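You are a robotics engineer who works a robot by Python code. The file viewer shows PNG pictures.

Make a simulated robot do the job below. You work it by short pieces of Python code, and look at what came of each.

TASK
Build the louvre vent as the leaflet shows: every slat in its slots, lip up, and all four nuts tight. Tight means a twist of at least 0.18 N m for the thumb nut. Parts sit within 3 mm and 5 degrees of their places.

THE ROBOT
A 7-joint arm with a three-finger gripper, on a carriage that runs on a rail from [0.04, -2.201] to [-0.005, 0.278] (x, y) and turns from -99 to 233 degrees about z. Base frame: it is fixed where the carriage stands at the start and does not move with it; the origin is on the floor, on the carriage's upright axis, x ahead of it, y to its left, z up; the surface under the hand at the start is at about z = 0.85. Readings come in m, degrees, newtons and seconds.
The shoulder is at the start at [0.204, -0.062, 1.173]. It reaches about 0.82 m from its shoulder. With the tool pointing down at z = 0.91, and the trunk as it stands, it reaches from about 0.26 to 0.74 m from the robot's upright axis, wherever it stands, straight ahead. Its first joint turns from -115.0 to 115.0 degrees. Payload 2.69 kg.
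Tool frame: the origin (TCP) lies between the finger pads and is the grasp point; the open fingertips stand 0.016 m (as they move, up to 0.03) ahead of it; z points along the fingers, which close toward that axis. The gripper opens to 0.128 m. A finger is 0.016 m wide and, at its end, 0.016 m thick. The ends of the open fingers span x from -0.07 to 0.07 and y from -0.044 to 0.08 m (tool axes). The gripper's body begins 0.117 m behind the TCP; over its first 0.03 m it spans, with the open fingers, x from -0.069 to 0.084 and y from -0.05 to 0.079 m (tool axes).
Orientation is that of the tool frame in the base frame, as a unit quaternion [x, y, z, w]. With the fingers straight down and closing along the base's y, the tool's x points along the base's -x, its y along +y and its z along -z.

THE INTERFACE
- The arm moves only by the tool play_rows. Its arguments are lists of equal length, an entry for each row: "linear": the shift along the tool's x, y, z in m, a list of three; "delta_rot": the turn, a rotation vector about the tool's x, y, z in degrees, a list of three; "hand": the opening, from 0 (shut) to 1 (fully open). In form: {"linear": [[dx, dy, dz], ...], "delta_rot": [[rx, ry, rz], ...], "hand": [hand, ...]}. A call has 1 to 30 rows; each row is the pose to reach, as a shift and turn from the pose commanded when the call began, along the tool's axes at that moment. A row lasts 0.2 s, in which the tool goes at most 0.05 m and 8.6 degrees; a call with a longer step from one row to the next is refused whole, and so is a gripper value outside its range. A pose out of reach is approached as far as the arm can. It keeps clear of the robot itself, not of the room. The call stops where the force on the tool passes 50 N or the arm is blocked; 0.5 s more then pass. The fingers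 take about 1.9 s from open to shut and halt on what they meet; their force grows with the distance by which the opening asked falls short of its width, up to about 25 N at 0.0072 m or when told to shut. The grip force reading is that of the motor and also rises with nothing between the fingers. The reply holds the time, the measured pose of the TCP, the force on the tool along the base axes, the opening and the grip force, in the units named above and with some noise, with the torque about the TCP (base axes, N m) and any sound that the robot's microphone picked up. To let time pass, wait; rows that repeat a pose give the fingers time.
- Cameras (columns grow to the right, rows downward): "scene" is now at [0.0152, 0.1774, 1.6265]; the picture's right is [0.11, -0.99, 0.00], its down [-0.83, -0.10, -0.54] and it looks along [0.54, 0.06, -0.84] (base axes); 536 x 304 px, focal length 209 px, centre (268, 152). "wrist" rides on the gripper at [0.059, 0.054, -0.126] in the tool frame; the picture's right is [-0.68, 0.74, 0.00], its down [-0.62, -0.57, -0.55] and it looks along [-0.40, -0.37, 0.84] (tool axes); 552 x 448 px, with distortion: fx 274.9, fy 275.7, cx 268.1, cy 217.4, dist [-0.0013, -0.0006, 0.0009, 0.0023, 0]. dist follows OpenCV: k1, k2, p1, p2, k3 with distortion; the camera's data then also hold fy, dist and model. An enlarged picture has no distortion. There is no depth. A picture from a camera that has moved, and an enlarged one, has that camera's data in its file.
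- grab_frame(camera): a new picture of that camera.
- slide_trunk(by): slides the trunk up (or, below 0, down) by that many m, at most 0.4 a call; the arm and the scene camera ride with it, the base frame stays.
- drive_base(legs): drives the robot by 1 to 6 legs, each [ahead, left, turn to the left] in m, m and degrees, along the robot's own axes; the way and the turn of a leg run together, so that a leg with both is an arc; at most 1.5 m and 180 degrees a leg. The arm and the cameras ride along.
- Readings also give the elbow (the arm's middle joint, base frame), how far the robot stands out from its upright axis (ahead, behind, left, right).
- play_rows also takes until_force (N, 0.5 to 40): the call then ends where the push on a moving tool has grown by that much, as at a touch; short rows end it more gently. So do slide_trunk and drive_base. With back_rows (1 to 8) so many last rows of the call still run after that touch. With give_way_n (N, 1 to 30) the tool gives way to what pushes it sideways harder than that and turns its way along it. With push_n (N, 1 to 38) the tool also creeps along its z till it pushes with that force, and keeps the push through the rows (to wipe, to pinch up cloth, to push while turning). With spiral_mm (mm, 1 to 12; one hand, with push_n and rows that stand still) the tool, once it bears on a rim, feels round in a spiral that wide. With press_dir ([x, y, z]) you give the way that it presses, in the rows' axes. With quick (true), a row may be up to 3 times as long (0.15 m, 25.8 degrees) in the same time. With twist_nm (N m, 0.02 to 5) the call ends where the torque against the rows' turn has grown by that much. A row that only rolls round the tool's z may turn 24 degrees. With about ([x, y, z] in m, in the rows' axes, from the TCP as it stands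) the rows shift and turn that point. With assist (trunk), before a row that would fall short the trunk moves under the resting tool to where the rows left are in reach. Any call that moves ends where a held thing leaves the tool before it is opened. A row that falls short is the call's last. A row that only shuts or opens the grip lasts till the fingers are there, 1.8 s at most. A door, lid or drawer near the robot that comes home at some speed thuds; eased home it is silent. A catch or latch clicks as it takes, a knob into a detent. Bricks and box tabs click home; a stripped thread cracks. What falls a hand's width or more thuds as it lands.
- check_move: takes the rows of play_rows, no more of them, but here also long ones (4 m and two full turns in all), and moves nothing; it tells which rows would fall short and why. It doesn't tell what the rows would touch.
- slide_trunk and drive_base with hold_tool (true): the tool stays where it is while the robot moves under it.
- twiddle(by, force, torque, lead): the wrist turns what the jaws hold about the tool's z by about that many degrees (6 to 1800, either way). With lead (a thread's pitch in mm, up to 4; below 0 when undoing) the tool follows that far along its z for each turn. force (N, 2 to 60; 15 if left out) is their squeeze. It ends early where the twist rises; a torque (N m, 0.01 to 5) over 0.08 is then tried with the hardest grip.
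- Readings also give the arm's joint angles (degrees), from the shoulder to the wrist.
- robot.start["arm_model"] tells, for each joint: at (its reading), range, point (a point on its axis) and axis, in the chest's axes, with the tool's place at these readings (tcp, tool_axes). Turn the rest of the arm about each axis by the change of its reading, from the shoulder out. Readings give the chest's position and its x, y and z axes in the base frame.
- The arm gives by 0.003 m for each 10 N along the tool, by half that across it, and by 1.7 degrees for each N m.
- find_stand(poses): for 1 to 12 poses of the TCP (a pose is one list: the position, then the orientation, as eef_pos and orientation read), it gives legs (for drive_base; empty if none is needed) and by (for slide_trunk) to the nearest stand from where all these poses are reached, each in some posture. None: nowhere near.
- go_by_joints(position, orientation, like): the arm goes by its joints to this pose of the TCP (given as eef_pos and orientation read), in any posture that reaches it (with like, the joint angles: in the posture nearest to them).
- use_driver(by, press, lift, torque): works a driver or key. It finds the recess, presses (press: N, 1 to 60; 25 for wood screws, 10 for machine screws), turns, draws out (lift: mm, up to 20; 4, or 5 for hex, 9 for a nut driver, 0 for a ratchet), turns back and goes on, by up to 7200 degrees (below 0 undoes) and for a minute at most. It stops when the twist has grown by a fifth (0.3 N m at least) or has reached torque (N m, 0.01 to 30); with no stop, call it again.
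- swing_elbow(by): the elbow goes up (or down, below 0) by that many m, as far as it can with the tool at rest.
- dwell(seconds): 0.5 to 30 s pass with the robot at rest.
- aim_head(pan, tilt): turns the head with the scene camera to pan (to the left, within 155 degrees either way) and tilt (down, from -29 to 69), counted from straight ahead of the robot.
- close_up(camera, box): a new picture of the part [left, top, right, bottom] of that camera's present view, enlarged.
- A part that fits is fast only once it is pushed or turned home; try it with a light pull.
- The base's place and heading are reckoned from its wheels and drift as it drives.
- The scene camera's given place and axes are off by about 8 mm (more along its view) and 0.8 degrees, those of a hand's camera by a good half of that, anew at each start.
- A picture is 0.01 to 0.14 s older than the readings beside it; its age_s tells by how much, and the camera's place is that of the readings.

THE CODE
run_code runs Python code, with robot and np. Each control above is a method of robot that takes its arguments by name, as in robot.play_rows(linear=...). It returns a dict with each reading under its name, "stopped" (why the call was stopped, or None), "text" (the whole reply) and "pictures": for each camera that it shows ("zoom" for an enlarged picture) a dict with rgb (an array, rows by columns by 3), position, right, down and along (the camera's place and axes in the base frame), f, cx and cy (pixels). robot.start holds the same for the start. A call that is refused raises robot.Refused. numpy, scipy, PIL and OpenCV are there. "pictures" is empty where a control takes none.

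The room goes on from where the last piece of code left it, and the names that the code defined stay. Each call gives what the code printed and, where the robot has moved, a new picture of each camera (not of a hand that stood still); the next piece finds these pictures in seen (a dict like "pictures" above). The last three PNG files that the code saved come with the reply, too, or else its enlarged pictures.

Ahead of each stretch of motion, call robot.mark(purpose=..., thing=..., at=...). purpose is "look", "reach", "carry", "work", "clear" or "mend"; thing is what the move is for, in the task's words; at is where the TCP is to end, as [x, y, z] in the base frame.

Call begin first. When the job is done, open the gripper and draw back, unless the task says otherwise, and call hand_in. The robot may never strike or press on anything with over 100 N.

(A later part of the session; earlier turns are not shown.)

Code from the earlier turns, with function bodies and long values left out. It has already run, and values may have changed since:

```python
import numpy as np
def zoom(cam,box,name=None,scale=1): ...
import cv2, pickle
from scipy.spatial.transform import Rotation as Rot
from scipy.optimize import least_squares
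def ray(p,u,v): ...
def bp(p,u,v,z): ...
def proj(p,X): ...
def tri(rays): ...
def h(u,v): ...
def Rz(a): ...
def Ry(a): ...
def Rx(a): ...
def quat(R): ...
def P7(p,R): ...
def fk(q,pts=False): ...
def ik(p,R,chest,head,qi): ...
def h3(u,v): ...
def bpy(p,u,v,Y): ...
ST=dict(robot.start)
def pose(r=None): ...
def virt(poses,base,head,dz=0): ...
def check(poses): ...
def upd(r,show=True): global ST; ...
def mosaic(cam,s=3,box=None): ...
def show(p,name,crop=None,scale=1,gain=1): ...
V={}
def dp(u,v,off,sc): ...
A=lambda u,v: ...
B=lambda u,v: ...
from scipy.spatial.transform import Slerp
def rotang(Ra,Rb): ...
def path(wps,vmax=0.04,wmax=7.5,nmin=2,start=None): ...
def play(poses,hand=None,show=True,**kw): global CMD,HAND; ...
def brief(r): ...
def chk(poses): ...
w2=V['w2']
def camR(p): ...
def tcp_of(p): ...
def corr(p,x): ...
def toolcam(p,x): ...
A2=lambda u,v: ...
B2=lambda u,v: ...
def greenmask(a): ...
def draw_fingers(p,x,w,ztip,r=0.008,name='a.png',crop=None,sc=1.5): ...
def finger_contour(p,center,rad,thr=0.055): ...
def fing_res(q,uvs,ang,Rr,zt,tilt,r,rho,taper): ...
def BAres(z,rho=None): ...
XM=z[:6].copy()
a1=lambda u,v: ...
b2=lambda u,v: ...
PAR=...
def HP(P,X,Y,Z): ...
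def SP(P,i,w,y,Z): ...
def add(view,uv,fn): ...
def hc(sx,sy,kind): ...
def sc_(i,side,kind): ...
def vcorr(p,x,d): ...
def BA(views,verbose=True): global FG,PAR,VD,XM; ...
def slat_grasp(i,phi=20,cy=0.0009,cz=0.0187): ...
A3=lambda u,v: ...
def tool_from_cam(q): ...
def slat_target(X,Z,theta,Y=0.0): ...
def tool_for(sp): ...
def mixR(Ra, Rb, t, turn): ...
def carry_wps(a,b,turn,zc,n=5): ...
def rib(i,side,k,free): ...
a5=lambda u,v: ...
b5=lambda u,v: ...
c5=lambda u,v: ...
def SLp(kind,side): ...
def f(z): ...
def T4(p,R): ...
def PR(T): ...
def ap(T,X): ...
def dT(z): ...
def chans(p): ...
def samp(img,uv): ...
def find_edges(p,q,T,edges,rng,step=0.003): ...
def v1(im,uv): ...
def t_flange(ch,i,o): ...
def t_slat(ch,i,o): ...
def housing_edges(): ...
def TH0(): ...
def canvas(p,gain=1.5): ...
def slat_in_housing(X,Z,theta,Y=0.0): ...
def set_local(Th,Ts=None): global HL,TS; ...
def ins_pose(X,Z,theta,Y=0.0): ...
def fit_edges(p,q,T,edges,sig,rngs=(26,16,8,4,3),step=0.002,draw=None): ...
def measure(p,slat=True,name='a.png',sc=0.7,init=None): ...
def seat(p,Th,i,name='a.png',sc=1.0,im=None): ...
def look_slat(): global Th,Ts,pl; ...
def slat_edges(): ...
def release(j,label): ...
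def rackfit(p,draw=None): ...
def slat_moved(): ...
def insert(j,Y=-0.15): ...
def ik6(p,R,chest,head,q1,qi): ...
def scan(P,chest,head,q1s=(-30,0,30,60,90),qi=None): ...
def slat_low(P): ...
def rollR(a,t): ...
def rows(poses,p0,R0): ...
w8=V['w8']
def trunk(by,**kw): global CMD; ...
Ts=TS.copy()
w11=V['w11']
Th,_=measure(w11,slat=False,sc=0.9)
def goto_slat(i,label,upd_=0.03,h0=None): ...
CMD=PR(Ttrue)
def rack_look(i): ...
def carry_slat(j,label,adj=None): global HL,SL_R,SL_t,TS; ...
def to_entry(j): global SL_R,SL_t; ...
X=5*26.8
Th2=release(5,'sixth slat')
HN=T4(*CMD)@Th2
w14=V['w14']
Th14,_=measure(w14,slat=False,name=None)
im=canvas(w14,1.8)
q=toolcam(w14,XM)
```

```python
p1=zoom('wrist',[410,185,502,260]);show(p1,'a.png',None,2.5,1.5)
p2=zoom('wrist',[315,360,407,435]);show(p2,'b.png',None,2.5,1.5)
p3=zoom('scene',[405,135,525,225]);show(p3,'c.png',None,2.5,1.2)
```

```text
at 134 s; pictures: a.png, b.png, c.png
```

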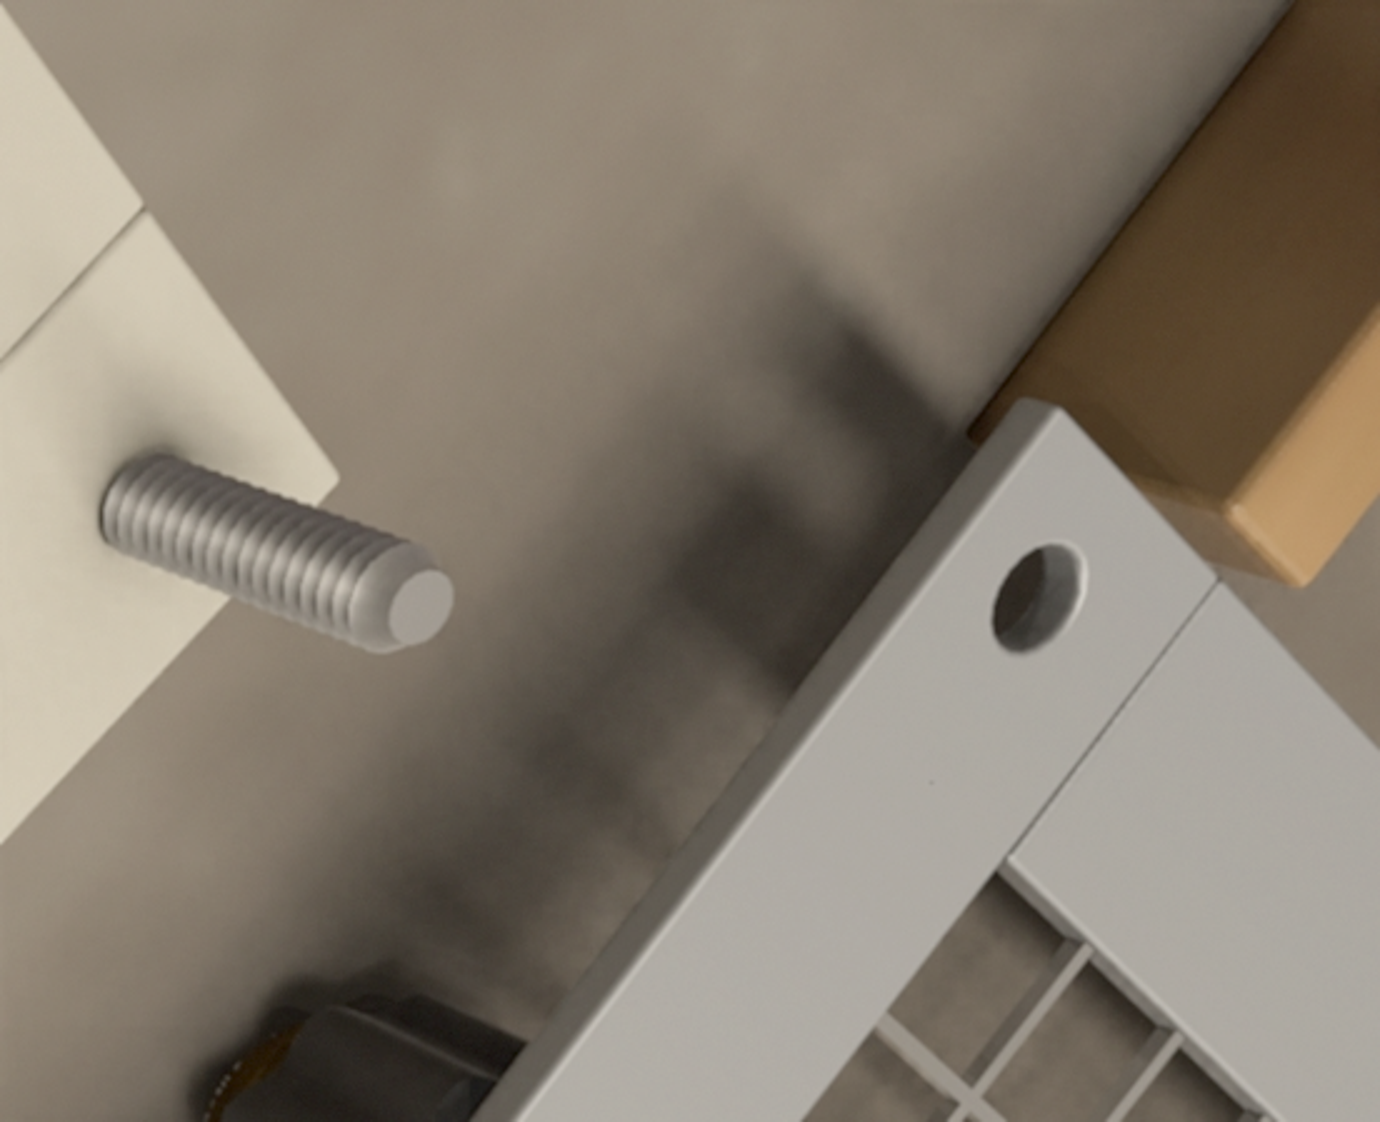

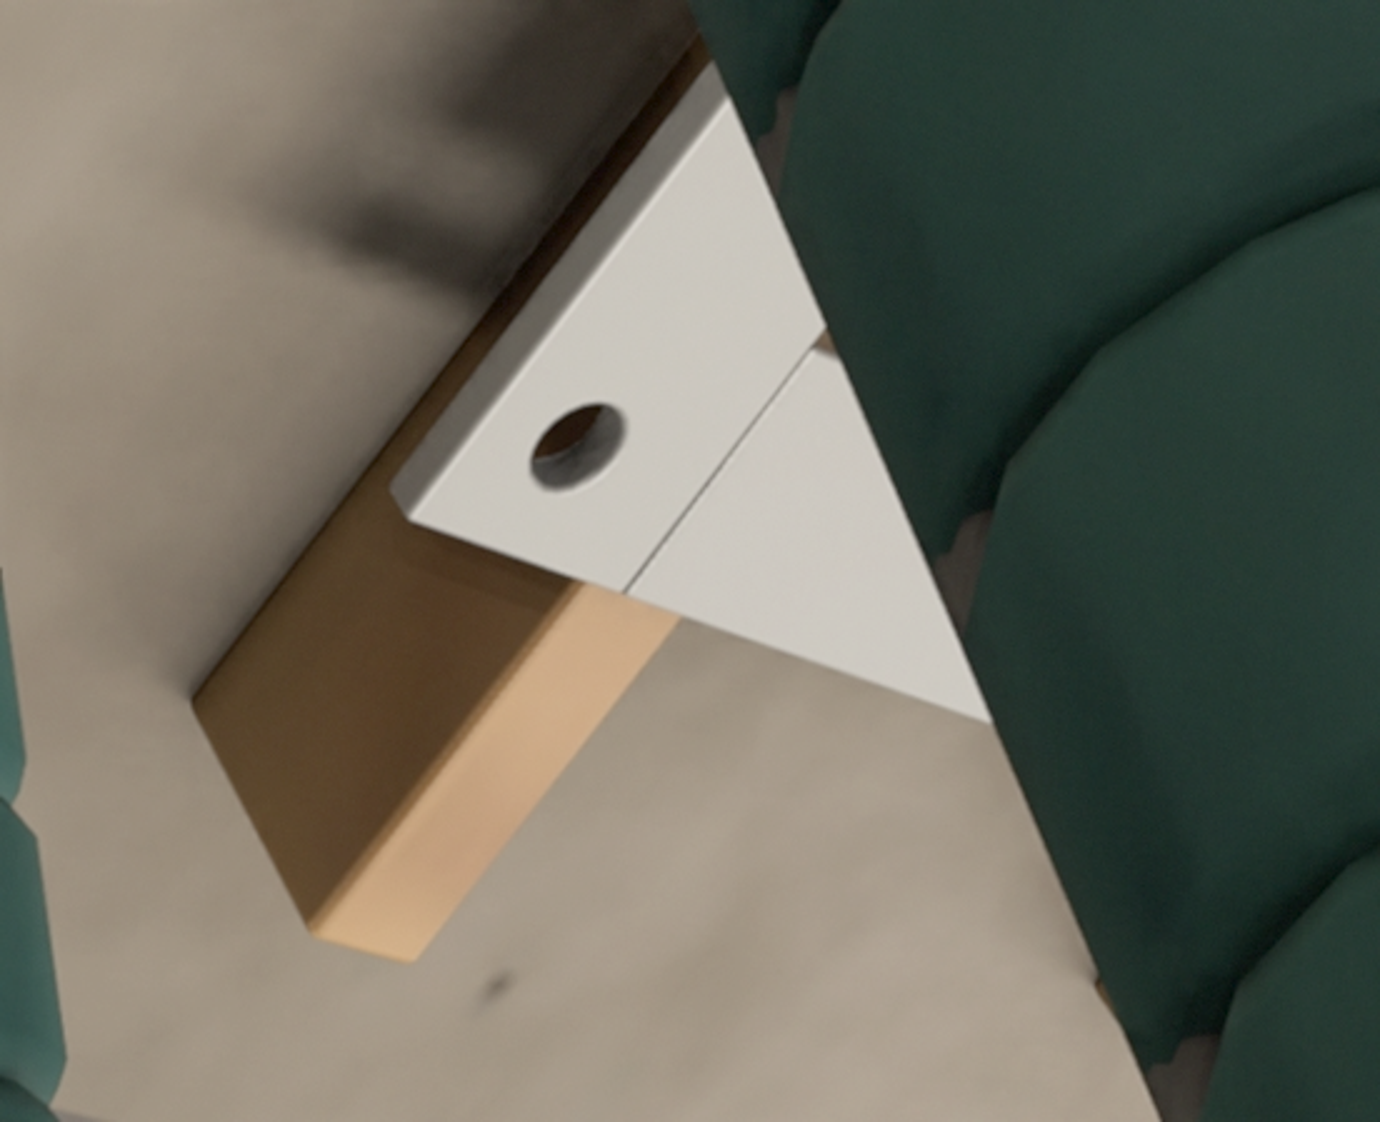

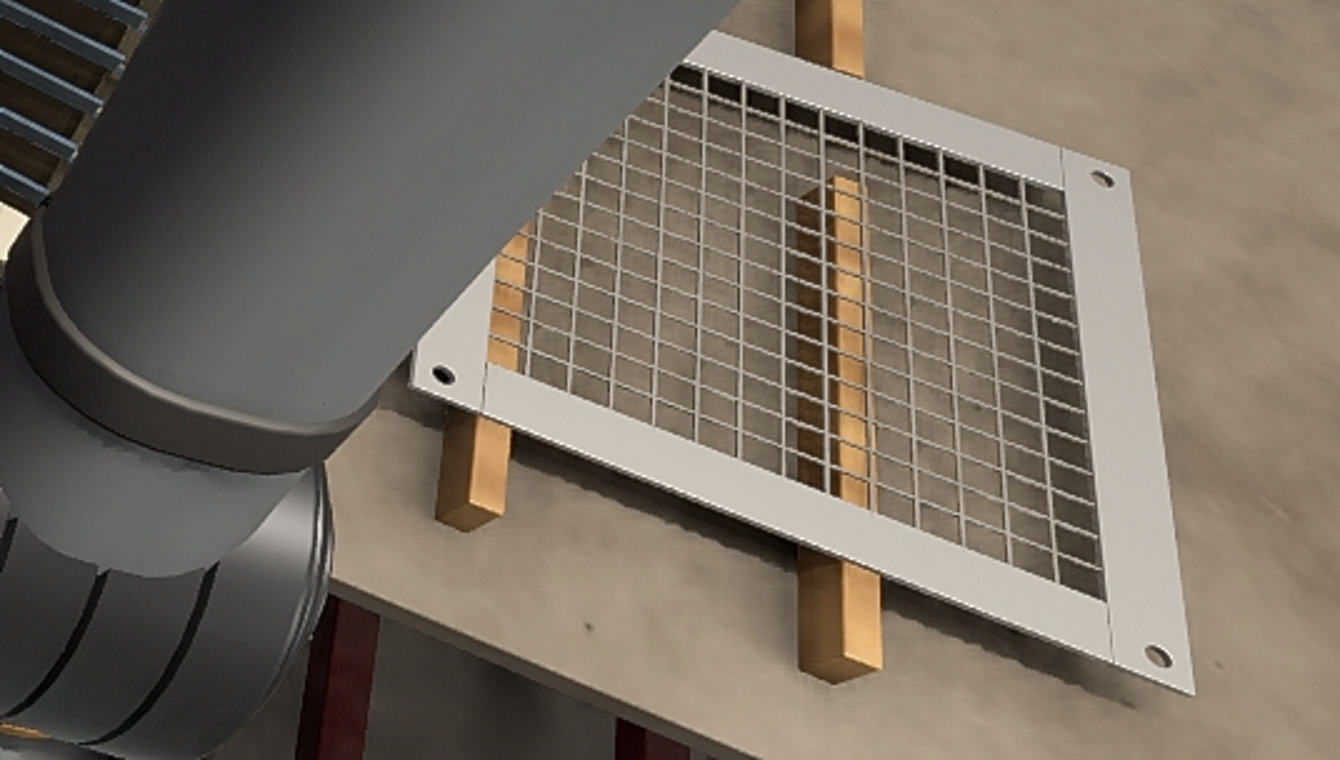

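```python
def t_mesh(ch,i,o): return abs(v1(ch['blue'],i))<0.16 and v1(ch['L'],i)>110 and v1(ch['gr'],o)<0.02
def mesh_edges(ch='lum',test=t_mesh,inner=True):
    a,b,w=PAR['ha'],PAR['hb'],PAR['hw'];E=[]
    for s in(1,-1):
        E.append(((s*a,-b,0),(s*a,b,0),(-s,0,0),ch,test));E.append(((-a,s*b,0),(a,s*b,0),(0,-s,0),ch,test))
        if inner: E.append(((s*(a-w),-b+w,0),(s*(a-w),b-w,0),(s,0,0),ch,test));E.append(((-a+w,s*(b-w),0),(a-w,s*(b-w),0),(0,s,0),ch,test))
    return E
HW=T4((0.5286,0.3341,0.8944),Rz(-7.75))
def cam_by_housing(p,Hworld=None):
    Th_,_=measure(p,slat=False,name=None);Tt=(HW if Hworld is None else Hworld)@np.linalg.inv(Th_)
    q=toolcam(p,XM);R=Tt[:3,:3]@camR(q);q['position']=ap(Tt,q['position']);q['right'],q['down'],q['along']=R.T;return q
c14=cam_by_housing(w14);c13=cam_by_housing(V['w13']);c11=cam_by_housing(w11)
def zc(p,c):
    q=dict(p);q.update({k:c[k] for k in('position','right','down','along')});return q
z1=zc(p1,c14);z2=zc(p2,c14);d25=lambda u,v: dp(u,v,(0,0),2.5)
for zz in (0.872,0.876,0.880,0.884):
    a=bp(z1,*d25(1040,598),zz);b=bp(z2,*d25(579,447),zz);print(zz,a,b,np.linalg.norm(a-b),2*PAR['sa'])
print('tri FL hole',tri([ray(z1,*d25(1040,598)),ray(c11,*dp(1274,771,(0,0),0.9)),ray(corr(w8,XM),*dp(870,504,(0,0),0.8))]))
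def vert_h(c,top,bot,z0):
    Bq=bp(c,*bot,z0);o,d=ray(c,*top);t=((Bq-o)[:2]@d[:2])/(d[:2]@d[:2]);return Bq,(o+t*d)[2]-z0
print('batten',vert_h(z2,d25(309,935),d25(191,700),0.8504))
print('table z from lower flange',PAR['hl'],PAR['Zledge'])
```

```text
housing shift [-0.75  1.53 -0.07] [ 0.13 -0.1   0.08] {0: (73, -0.1), 1: (29, 1.0), 2: (61, 0.6), 3: (26, 0.7), 4: (31, 0.2), 5: (65, 0.7), 6: (36, 1.6), 7: (34, -0.1)}
housing shift [-0.23  0.59  0.72] [ 0.1  -0.02 -0.01] {0: (69, 0.0), 1: (48, 0.6), 2: (52, 0.5), 3: (51, 0.5), 4: (47, 0.2), 5: (38, 0.6), 6: (28, 1.1), 7: (19, 0.3)}
housing shift [ 0.   -0.05  0.06] [0.05 0.01 0.  ] {0: (24, 0.2), 1: (23, 0.2), 2: (52, 0.4), 3: (28, 0.4), 4: (29, 1.0), 5: (63, 0.5), 6: (17, 1.1), 7: (40, 0.5)}
0.872 [0.6632 0.1121 0.872 ] [0.4463 0.1077 0.872 ] 0.21694122589319284 0.21694724226381015
0.876 [0.6612 0.1179 0.876 ] [0.4488 0.1136 0.876 ] 0.21242520481864338 0.21694724226381015
0.88 [0.6592 0.1237 0.88  ] [0.4514 0.1195 0.88  ] 0.20790918374409376 0.21694724226381015
0.884 [0.6573 0.1295 0.884 ] [0.4539 0.1254 0.884 ] 0.20339316266954424 0.21694724226381015
tri FL hole (array([0.6628, 0.1125, 0.8717]), [0.0005448481254516218, 0.0005625966603772497, 0.0010342070887033978])
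batten (array([0.4003, 0.0937, 0.8504]), 0.01905393934785804)
table z from lower flange 0.8527257354228444 -0.04282922908941816
at 134 s; pictures: none, as the robot has not moved
```

```python
def kn(p,obs):
    q=toolcam(p,XM)
    def P(ang,sg,z): 
        er=np.array([np.cos(np.radians(ang)),np.sin(np.radians(ang)),0]);et=np.cross([0,0,1.],er);return er*z[0]+np.array([0,0,z[1]])+sg*et*z[2]
    s=least_squares(lambda z: np.concatenate([proj(q,P(a,sg,z))[0]-uv for a,sg,uv in obs]),[0.03,-0.02,0.008],x_scale=0.001);return s.x*1000,s.fun.round(1),P
for nm,obs in [('distal',[(90,-1,A2(1110,967)),(330,1,A2(672,1052))]),('middle',[(90,-1,A2(1197,1267)),(330,1,A2(575,1372))])]:
    x,fun,P=kn(w2,obs);print(nm,x,fun)
    q=toolcam(w2,XM);d=(P(330,1,x/1000)-q['position'])@q['along'];print('mm per display px',d/w2['f']/1.4*1000)
# table edge and battens
for uv in [(0,987),(300,1060),(1000,1222)]: print('table edge',bp(c14,*dp(*uv,(0,0),0.7),0.8504))
for uv in [(940,1178),(957,1184)]: print('L batten end',bp(c14,*dp(*uv,(0,0),0.7),0.8695))
for uv in [(1409,856),(1418,864)]: print('R batten far end',bp(c14,*dp(*uv,(0,0),0.7),0.8695))
ps=mosaic('scene',6,(350,70,440,135));show(ps,'a.png',None,2.4,1.5)
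show(w2,'b.png',(500,700,1620,1280),1.2,1.6)
```

```text
distal [27.5531 -7.2194  8.4893] [-0.2 -1.1  0.2  1.1]
mm per display px 0.0888722529536174
middle [ 28.3784 -48.5935   7.599 ] [-0.2 -1.4  0.3  1.5]
mm per display px 0.066737638947922
table edge [0.3561 0.4118 0.8504]
table edge [0.3584 0.3335 0.8504]
table edge [0.3719 0.0108 0.8504]
L batten end [0.4011 0.0936 0.8695]
L batten end [0.4008 0.0829 0.8695]
R batten far end [ 0.6195 -0.0196  0.8695]
R batten far end [ 0.6194 -0.029   0.8695]
at 134 s; pictures: a.png, b.png
```

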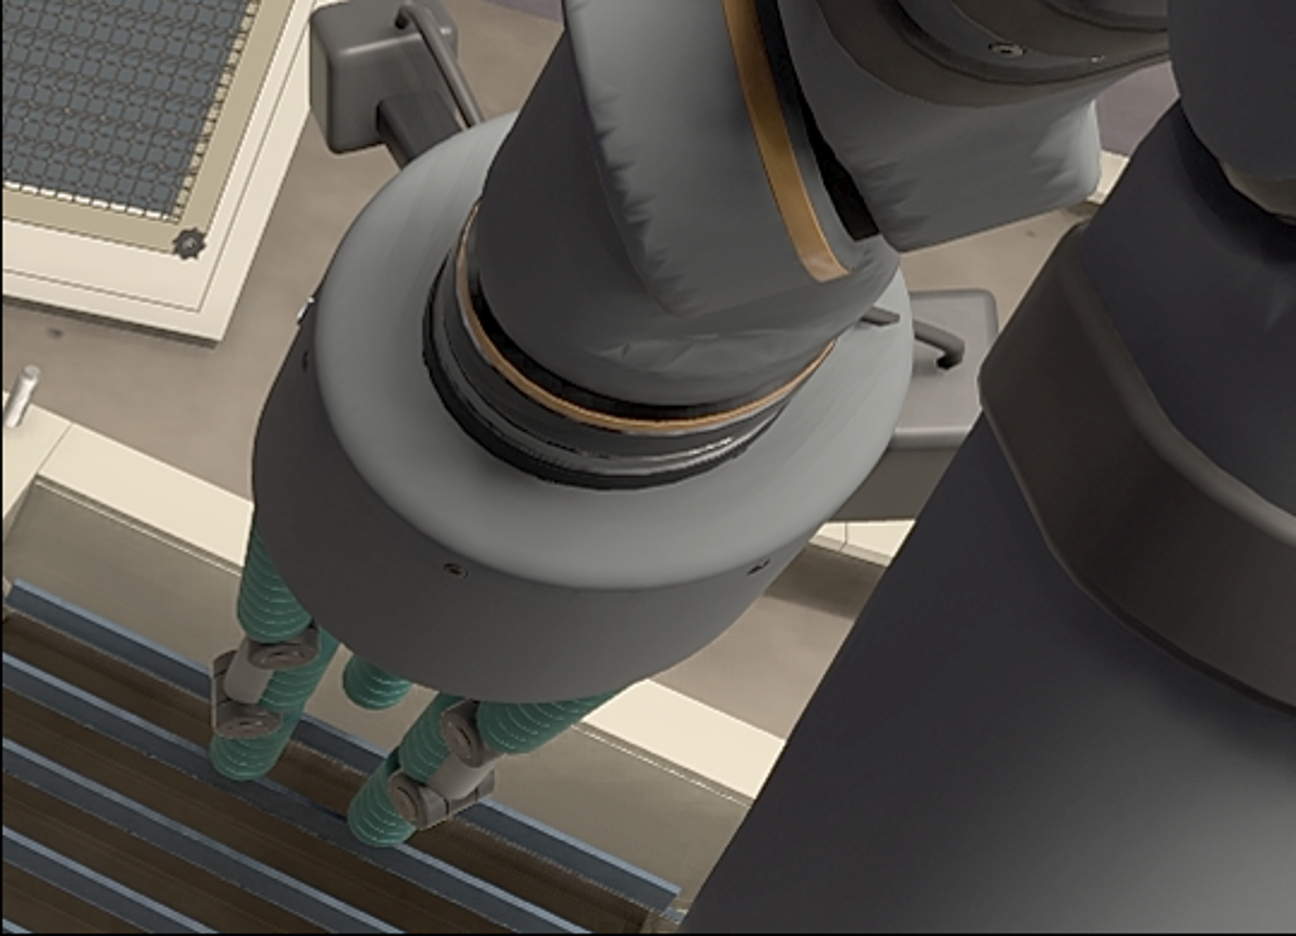

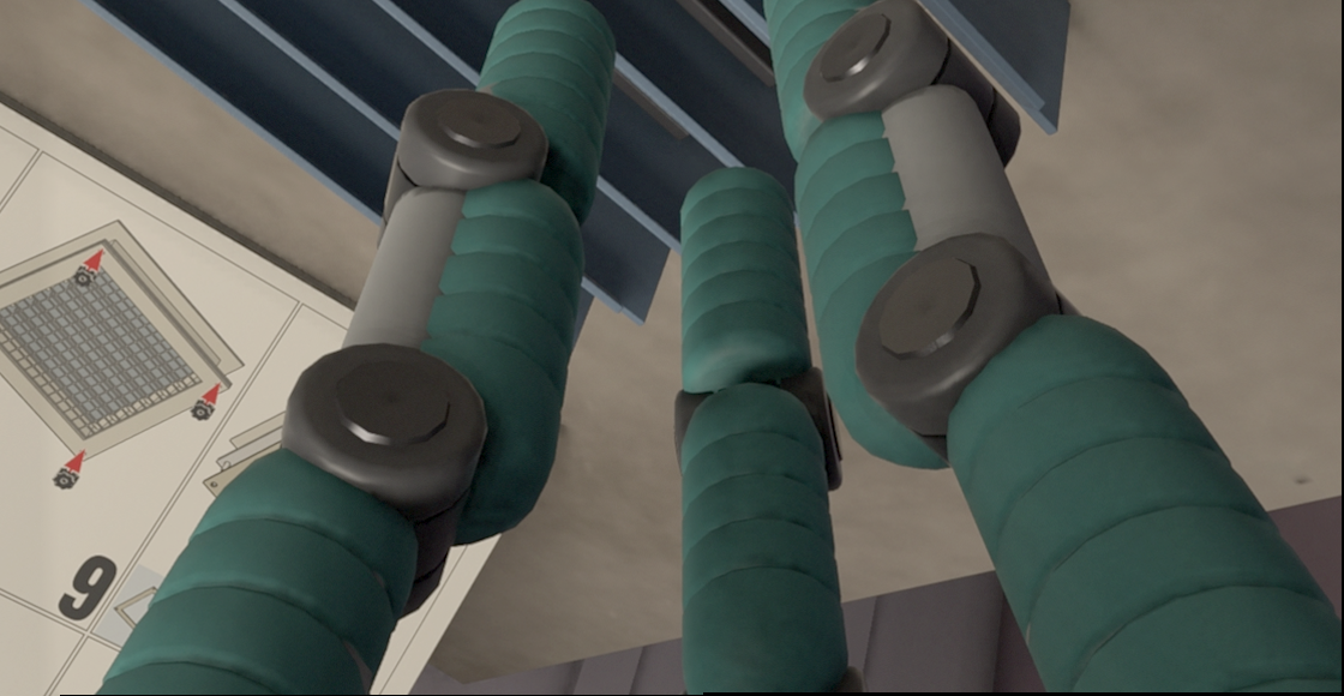

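```python
TM0=T4((0.5568,-0.0037,0.872),Rz(1.2))
def fitw(p,c,T,E,sig,name=None,sc=0.7,**kw):
    im=canvas(p);T,z,info=fit_edges(p,c,T,E,sig,draw=im,**kw)
    print(T[:3,3],Rot.from_matrix(T[:3,:3]).as_rotvec(degrees=True).round(2),info)
    if name: show(im,name,None,sc)
    return T
for p,c in [(w14,c14),(V['w13'],c13),(w11,c11)]: TMw=fitw(p,c,TM0,mesh_edges(inner=False),[.003,.003,.001,.001,.001,.01],rngs=(16,8,4,3))
TMw=fitw(w14,c14,TM0,mesh_edges(inner=False),[.003,.003,.0005,.0005,.0005,.01],'a.png',rngs=(16,8,4,3))
def Rside(yaw,beta): return Rz(yaw)@Ry(beta)@np.array([[0,0,1.],[1,0,0],[0,1,0]])
print(Rside(0,10))
Ppick=(np.array([0.431,0.025,0.869]),Rside(1.2,10));Ppre=(Ppick[0]-[0.045,0,0],Ppick[1]);Plift=(Ppick[0]+[0,0,0.08],Rside(1.2,5))
Pplace=(np.array([0.403,0.351,0.911]),Rside(-7.75,4.5));Pback=(Pplace[0]-[0.045,0,0],Pplace[1]);Phov=(Pplace[0]+[0,0,0.04],Pplace[1])
for S in ([Ppre,Ppick,Plift],[Phov,Pplace,Pback],[Ppre,Ppick,Plift,Phov,Pplace,Pback]):
    print(robot.find_stand(poses=[P7(*P) for P in S])['text'])
```

```text
Traceback (most recent call last):
  File "code37", line 11, in fit_edges
    z=least_squares(f,z,x_scale=0.001).x
      ~~~~~~~~~~~~~^^^^^^^^^^^^^^^^^^^
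  File "code37", line 10, in f
    e=e_(z);return np.r_[w*np.sign(e)*c*np.sqrt(np.log1p((e/c)**2)),z/sig*(c if rng>8 else 1)]
  File "code37", line 8, in e_
    def e_(z): return ((proj(q,ap(T0@dT(z),X))-U)*N).sum(1)
                               ~~^^^^^^^^^^^^
  File "code35", line 6, in ap
    def ap(T,X): return np.asarray(X)@T[:3,:3].T+T[:3,3]
                        ~~~~~~~~~~~~~^~~~~~~~~~~
ValueError: matmul: Input operand 1 has a mismatch in its core dimension 0, with gufunc signature (n?,k),(k,m?)->(n?,m?) (size 3 is different from 0)
at 134 s; pictures: none, as the robot has not moved
```

```python
ch=chans(w14)
for P_ in [(0,0.111,0),(0.106,0.05,0),(0,0.135,0)]:
    u=proj(c14,ap(TM0,P_))[0];print(u,{k:round(v1(ch[k],u),3) for k in ch})
def t_mesh(ch,i,o): return -0.3<v1(ch['blue'],i)<0.16 and v1(ch['L'],i)>100 and v1(ch['gr'],o)<0.02
def mesh_edges(ch='lum',inner=True):
    a,b,w=PAR['ha'],PAR['hb'],PAR['hw'];E=[];test=t_mesh
    for s in(1,-1):
        E.append(((s*a,-b,0),(s*a,b,0),(-s,0,0),ch,test));E.append(((-a,s*b,0),(a,s*b,0),(0,-s,0),ch,test))
        if inner: E.append(((s*(a-w),-b+w,0),(s*(a-w),b-w,0),(s,0,0),ch,test));E.append(((-a+w,s*(b-w),0),(a-w,s*(b-w),0),(0,s,0),ch,test))
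    return E
for p,c in [(V['w13'],c13),(w11,c11),(w14,c14)]:
    try: TMw=fitw(p,c,TM0,mesh_edges(inner=False),[.003,.003,.0005,.0005,.0005,.01],'a.png',rngs=(16,8,4,3))
    except Exception as ex: print(ex)
def Rside(yaw,beta): return Rz(yaw)@Ry(beta)@np.array([[0,0,1.],[1,0,0],[0,1,0]])
print(Rside(0,10))
Ppick=(np.array([0.431,0.025,0.869]),Rside(1.2,10));Ppre=(Ppick[0]-[0.045,0,0],Ppick[1]);Plift=(Ppick[0]+[0,0,0.08],Rside(1.2,5))
Pplace=(np.array([0.403,0.351,0.911]),Rside(-7.75,4.5));Pback=(Pplace[0]-[0.045,0,0],Pplace[1]);Phov=(Pplace[0]+[0,0,0.04],Pplace[1])
for S in ([Ppre,Ppick,Plift],[Phov,Pplace,Pback],[Ppre,Ppick,Plift,Phov,Pplace,Pback]):
    print(robot.find_stand(poses=[P7(*P) for P in S])['text'])
```

```text
[1659.6049 1242.6393] {'lum': 6.223, 'blue': -0.25, 'green': 0.019, 'gr': -0.012, 'L': 163.02}
[2016.3753 1016.1666] {'lum': 6.077, 'blue': -0.24, 'green': 0.02, 'gr': -0.01, 'L': 140.229}
[1606.282  1209.6148] {'lum': 4.741, 'blue': 0.408, 'green': 0.049, 'gr': 0.1, 'L': 33.19}
[ 0.5566 -0.0033  0.8712] [0.03 0.02 0.8 ] {0: (95, 0.0), 1: (66, -0.1), 3: (34, -0.1)}
[ 0.5568 -0.0019  0.8723] [0.03 0.04 0.96] {0: (61, 0.1), 1: (38, -0.3), 2: (62, 0.1), 3: (23, -0.2)}
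[ 0.5564 -0.0032  0.8716] [0.01 0.04 1.  ] {0: (71, 0.0), 1: (59, 0.1), 2: (32, -0.1), 3: (54, 0.1)}
[[ 0.      0.1736  0.9848]
 [ 1.      0.      0.    ]
 [ 0.      0.9848 -0.1736]]
legs: []
by: 0.0
legs: [[-0.0238, -0.063, 0.0]]
by: -0.1
legs: [[-0.0238, -0.063, 0.0]]
by: -0.1
at 134 s; pictures: scene, wrist, a.png
```

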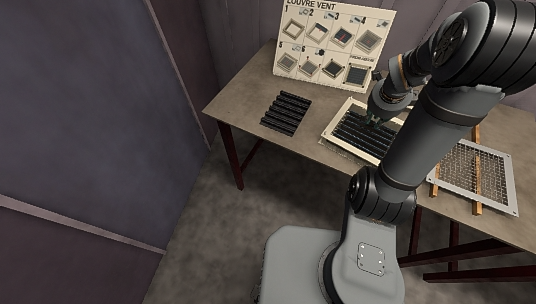

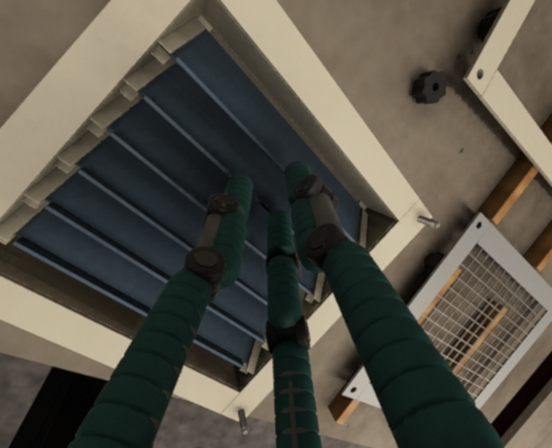

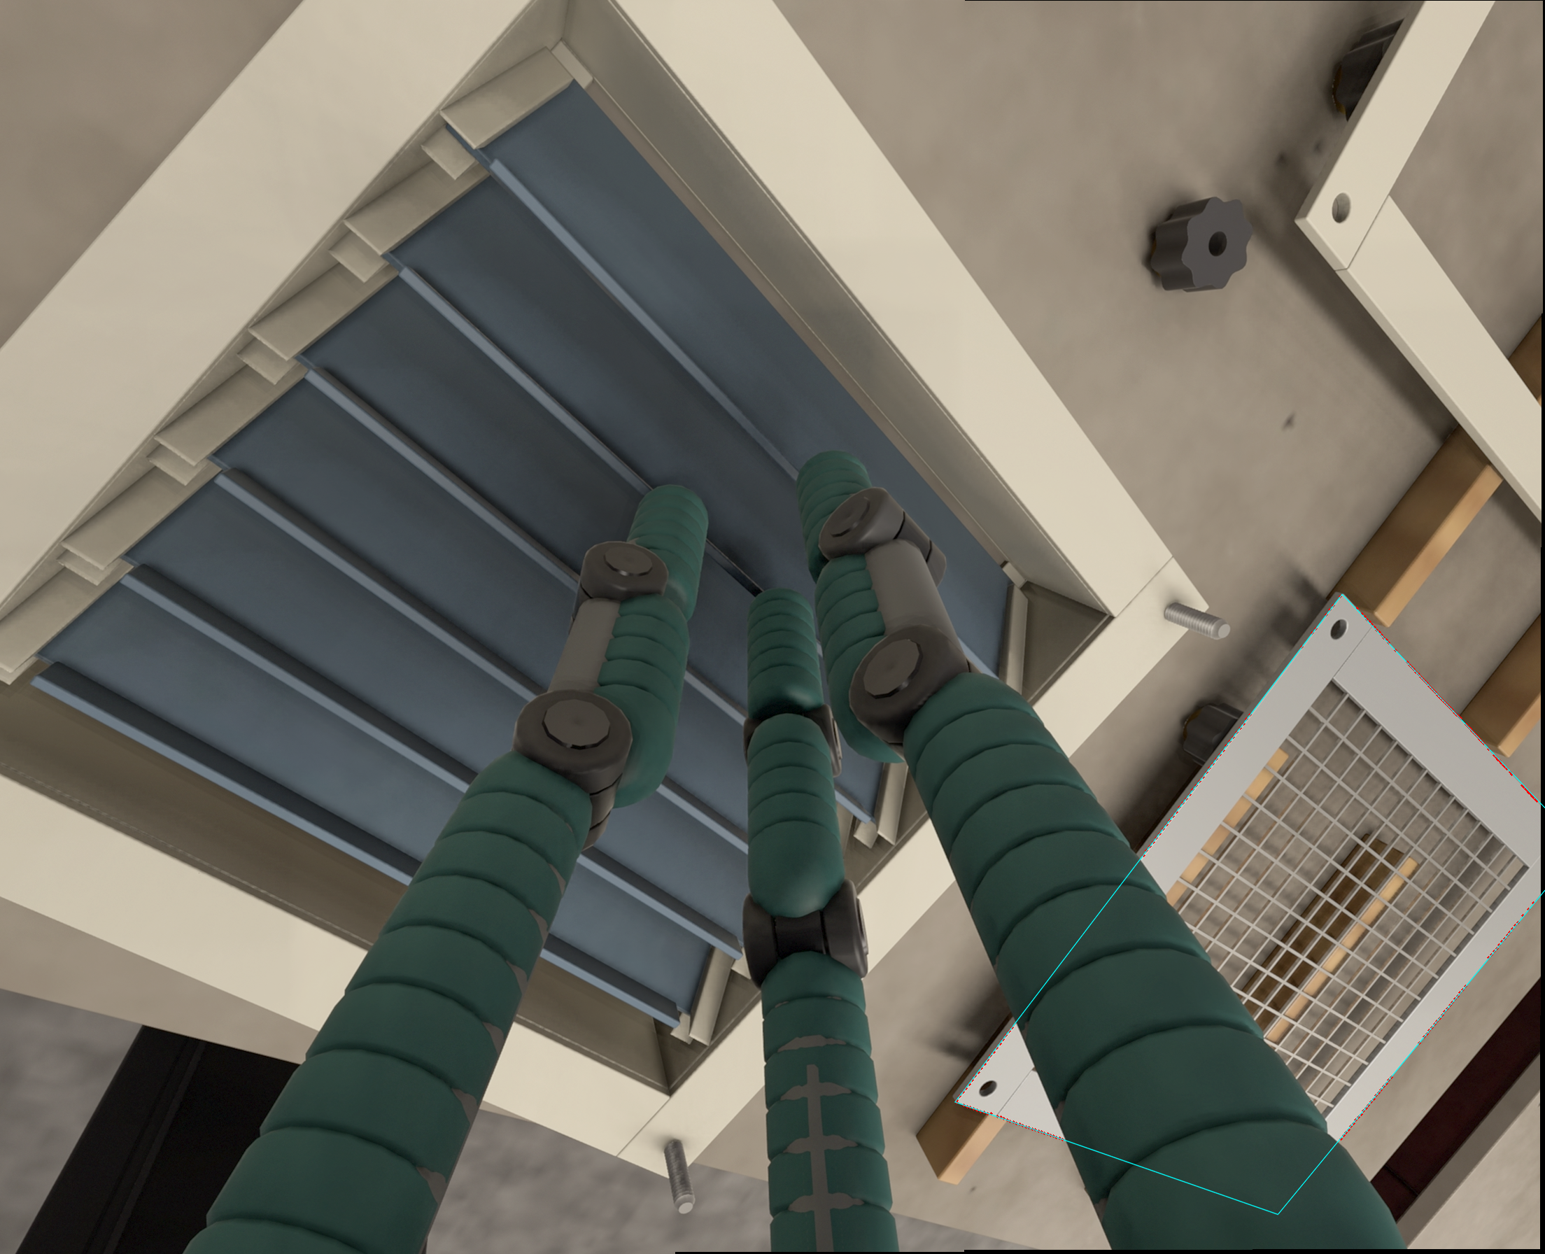

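```python
Ppick=(np.array([0.431,0.014,0.869]),Rside(1.0,10))
def scan2(P,by,head,cz,q1s=(-40,0,40,70)):
    chest=np.array([-0.0044+(0.245-by)*0.018,by,cz])
    for q1 in q1s:
        w=P[0]-P[1][:,2]*0.28;sh=chest+Rz(head)@(np.array([0.06,0,0])+Rz(23.39-q1)@np.array([0.1441,-0.0623,0]))
        az=np.degrees(np.arctan2(*(w-sh)[1::-1]))
        q2=-(az-head-18.29)-41.67-(q1-23.39)
        q_,er=ik6(P[0],P[1],chest,head,q1,np.array([q1,q2,50,110,-90,90,0.]))
        print('   ',q_.round(0),round(er,1),'shoulder',sh[:2].round(2))
for cz in (1.056,1.2):
  for head in (22,50):
    print('cz',cz,'head',head,'pick');scan2(Ppick,-0.36,head,cz)
    print('place');scan2(Pplace,0.0,head,cz)
```

```text
cz 1.056 head 22 pick
    [ -40.  -23.   65.  140. -131.  101.  -96.] 0.0 shoulder [ 0.14 -0.2 ]
    [   0.  -78.   64.  120. -110.   95. -115.] 0.0 shoulder [ 0.21 -0.28]
    [  40. -116.   70.   89. -111.  100. -142.] 0.0 shoulder [ 0.21 -0.39]
    [  70. -139.   79.   62. -114.   99. -160.] 0.0 shoulder [ 0.17 -0.45]
place
    [ -40.  -29.   61.  138. -114.  100. -102.] 0.0 shoulder [0.13 0.16]
    [   0.  -82.   61.  116. -101.  105. -126.] 0.0 shoulder [0.2  0.08]
    [  40. -119.   70.   82. -110.  116. -155.] 0.0 shoulder [ 0.2  -0.03]
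    [  70. -142.  113.  -21. -130.  127.  139.] 0.0 shoulder [ 0.16 -0.09]
cz 1.056 head 50 pick
    [ -40.   34.   66.  142. -165.  118. -107.] 0.0 shoulder [ 0.05 -0.16]
    [   0.  -37.   66.  141. -128.   99.  -94.] 0.0 shoulder [ 0.15 -0.19]
    [  40.  -89.   64.  118. -112.   95. -117.] 0.0 shoulder [ 0.2  -0.29]
    [  70. -116.   68.   96. -113.   98. -136.] 0.0 shoulder [ 0.19 -0.37]
place
    [ -40.   25.   62.  142. -145.  114. -104.] 0.0 shoulder [0.04 0.2 ]
    [   0.  -43.   61.  139. -111.   99. -101.] 0.0 shoulder [0.14 0.17]
    [  40.  -92.   61.  114. -103.  105. -128.] 0.0 shoulder [0.19 0.07]
    [  70. -119.   67.   90. -110.  112. -149.] 0.0 shoulder [ 0.19 -0.01]
cz 1.2 head 22 pick
    [ -40.  -23.   95.  112. -131.  101.  -94.] 0.0 shoulder [ 0.14 -0.2 ]
    [   0.  -78.   92.   95. -110.   94. -112.] 0.0 shoulder [ 0.21 -0.28]
    [  40. -116.   99.   59. -111.  100. -143.] 0.0 shoulder [ 0.21 -0.39]
    [  70. -139.  114.   16. -112.   98. -170.] 10.3 shoulder [ 0.17 -0.45]
place
    [ -40.  -29.   91.  112. -114.   99.  -97.] 0.0 shoulder [0.13 0.16]
    [   0.  -82.   90.   92. -101.  102. -120.] 0.0 shoulder [0.2  0.08]
    [  40. -119.   99.   52. -111.  117. -157.] 0.0 shoulder [ 0.2  -0.03]
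    [  70. -142.  112.   16.  138.  246.   76.] 16.2 shoulder [ 0.16 -0.09]
cz 1.2 head 50 pick
    [ -40.   34.   95.  114. -166.  120. -107.] 0.0 shoulder [ 0.05 -0.16]
    [   0.  -37.   95.  113. -129.  100.  -92.] 0.0 shoulder [ 0.15 -0.19]
    [  40.  -89.   92.   93. -112.   95. -113.] 0.0 shoulder [ 0.2  -0.29]
    [  70. -116.   97.   68. -113.   98. -136.] 0.0 shoulder [ 0.19 -0.37]
place
    [ -40.   25.   92.  116. -146.  116. -101.] 0.0 shoulder [0.04 0.2 ]
    [   0.  -43.   91.  113. -111.   98.  -96.] 0.0 shoulder [0.14 0.17]
    [  40.  -92.   90.   90. -103.  103. -122.] 0.0 shoulder [0.19 0.07]
    [  70. -119.   96.   63. -110.  112. -147.] 0.0 shoulder [ 0.19 -0.01]
at 134 s; pictures: none, as the robot has not moved
```

```python
up=(CMD[0]+[-0.012,0.002,0.075],CMD[1])
for yb in (-0.36,-0.30):
    sh=np.array([(0.245-yb)*0.018,yb-0.245,0])
    Vv=lambda P:(P[0]-sh,P[1])
    Pa=(np.array([0.375,0.014,0.93]),Rside(1,10));Ppre=(Ppick[0]-[0.04,0,0],Ppick[1])
    upw=(up[0]+sh,up[1])
    def mid(t,p):
        return (np.array(p),Slerp([0,1],Rot.from_matrix([up[1],Pa[1]]))(t).as_matrix())
    for nm,m in [('direct',[]),('pitch first',[mid(0.7,(0.62,yb+0.1,1.0)),mid(1,(0.55,-0.08,0.98))]),('pitch first2',[mid(0.9,(0.66,yb+0.05,1.0)),mid(1,(0.55,-0.08,0.98))])]:
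        print(yb,nm,chk([up]+[Vv(P) for P in m+[Pa,Ppre,Ppick,(Ppick[0]+[0,0,0.09],Rside(1,4))]]))
```

```text
-0.36 direct would fall short: row 2, 3, 4, 5 (row 2: the arm would meet the robot's body; short by 0.222 m and 37.0 degrees; another posture of the arm reaches the last pose; with assist the robot looks for a place from which the rows are in reach)
-0.36 pitch first every row is in reach
-0.36 pitch first2 every row is in reach
-0.3 direct would fall short: row 2, 3, 4, 5 (row 2: the arm would meet the robot's body; short by 0.191 m and 37.0 degrees; another posture of the arm reaches the last pose; with assist the robot looks for a place from which the rows are in reach)
-0.3 pitch first every row is in reach
-0.3 pitch first2 every row is in reach
at 134 s; pictures: scene, wrist
```

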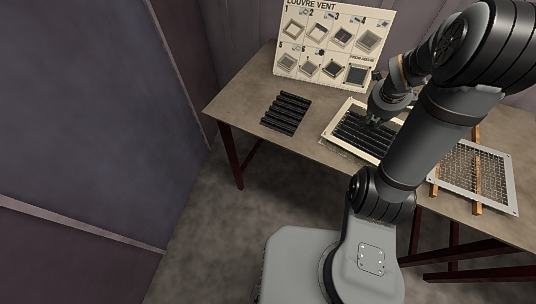

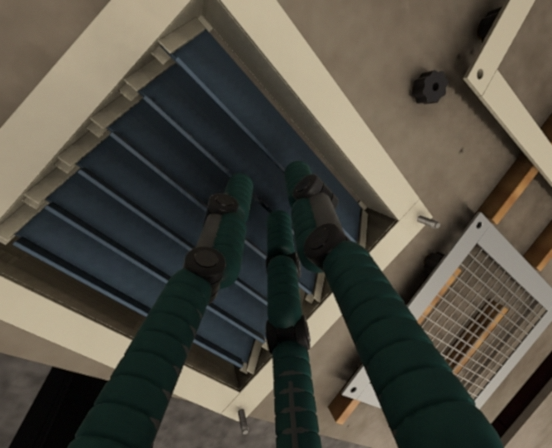

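```python
yb=-0.33;sh=np.array([(0.245-yb)*0.018,yb-0.245,0])
Rm=Slerp([0,1],Rot.from_matrix([CMD[1],Pa[1]]))
w_up=(CMD[0]+[-0.008,0.001,0.04],CMD[1]);w_p=(np.array([0.63,0.315,1.0]),Rm(0.8).as_matrix())
rest=[(np.array([0.55,-0.08,0.98]),Pa[1]),Pa,Ppre,Ppick]
c=chk([w_up,w_p]+[(p-sh,R) for p,R in rest]);print(c)
def drive(d,turn_=0):
    global CMD
    ax=np.array(ST['chest axes']);hd0=np.degrees(np.arctan2(ax[0][1],ax[0][0]));c0=np.array(ST['chest position'])
    l=Rz(-hd0)@np.array([d[0],d[1],0]);legs=[[float(l[0]),float(l[1]),0]]+([[0,0,turn_]] if turn_ else [])
    r=upd(robot.drive_base(legs=legs),False);ax=np.array(r['chest axes']);hd1=np.degrees(np.arctan2(ax[0][1],ax[0][0]));c1=np.array(r['chest position'])
    Rr=Rz(hd1-hd0);CMD=(np.r_[(c1+Rr@(CMD[0]-c0))[:2],CMD[0][2]],Rr@CMD[1])
    print(brief(r),'chest',c1,hd1,'err',((pose()[0]-CMD[0])*1000).round(1));return r
if c=='every row is in reach':
    robot.mark(purpose='reach',thing='mesh',at=Ppick[0].tolist())
    r=play(path([w_up,w_p],vmax=0.03,wmax=7),hand=0.16)
    if not r['stopped']: r=drive(sh)
```

```text
every row is in reach
time_s: 137.3 | eef_pos: [0.6294, 0.3139, 1.0003] | ft_force: [0.0, 0.1, 0.3] | wrist_torque: [0.0, -0.02, 0.01] | grip_width: 0.0205 | grasp_force: 0.1 | joint angles: [-49.1, 91.3, 25.4, 129.9, -12.2, -53.4, 116.3] | joints allow a turn about the tool's z of: [50.0, -290.0] err mm [-0.6 -1.1  0.3] deg [-0.03 -0.03  0.18]
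time_s: 141.0 | eef_pos: [0.6401, -0.2624, 1.0004] | ft_force: [0.4, 0.2, -0.2] | wrist_torque: [0.0, -0.03, 0.03] | grip_width: 0.0205 | grasp_force: 0.0 | joint angles: [-49.2, 91.3, 25.5, 130.0, -12.0, -53.5, 116.2] chest [ 0.0063 -0.3334  1.0554] 21.814176873687046 err [-0.7  0.4  0.4]
at 141 s; pictures: scene, wrist
```

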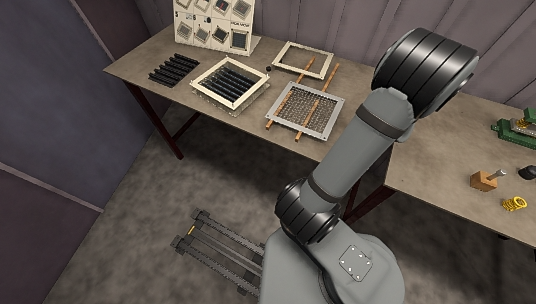

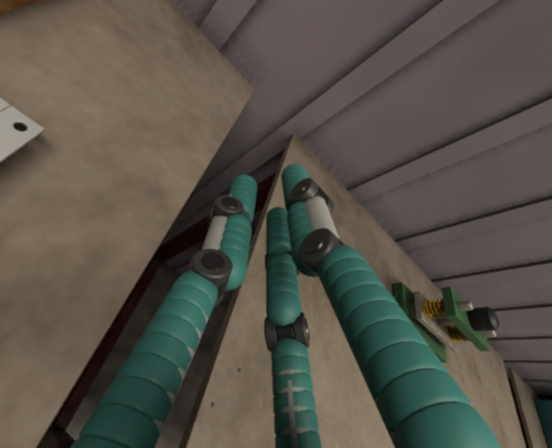

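```python
V['s2']=mosaic('scene',5,(180,30,360,150))
wps=[(np.array([0.55,-0.08,0.98]),Pa[1]),Pa]
pp=path(wps,vmax=0.028,wmax=7);print(len(pp))
c=chk(pp+[Ppre,Ppick]);print(c)
if c=='every row is in reach':
    r=play(pp)
    V['w15']=mosaic('wrist',4,(0,0,552,448));w15=V['w15'];show(w15,'a.png',None,0.7,1.3)
```

```text
17
every row is in reach
time_s: 144.7 | eef_pos: [0.374, 0.0144, 0.9305] | ft_force: [-0.2, 1.0, -0.2] | wrist_torque: [0.03, -0.02, -0.04] | grip_width: 0.0205 | grasp_force: 0.1 | joint angles: [-112.8, 79.6, 52.3, 135.1, 84.6, -101.5, 127.7] | joints allow a turn about the tool's z of: [40.0, -310.0] err mm [-1.   0.4  0.5] deg [ 0.08  0.1  -0.09]
at 145 s; pictures: scene, wrist, a.png
```

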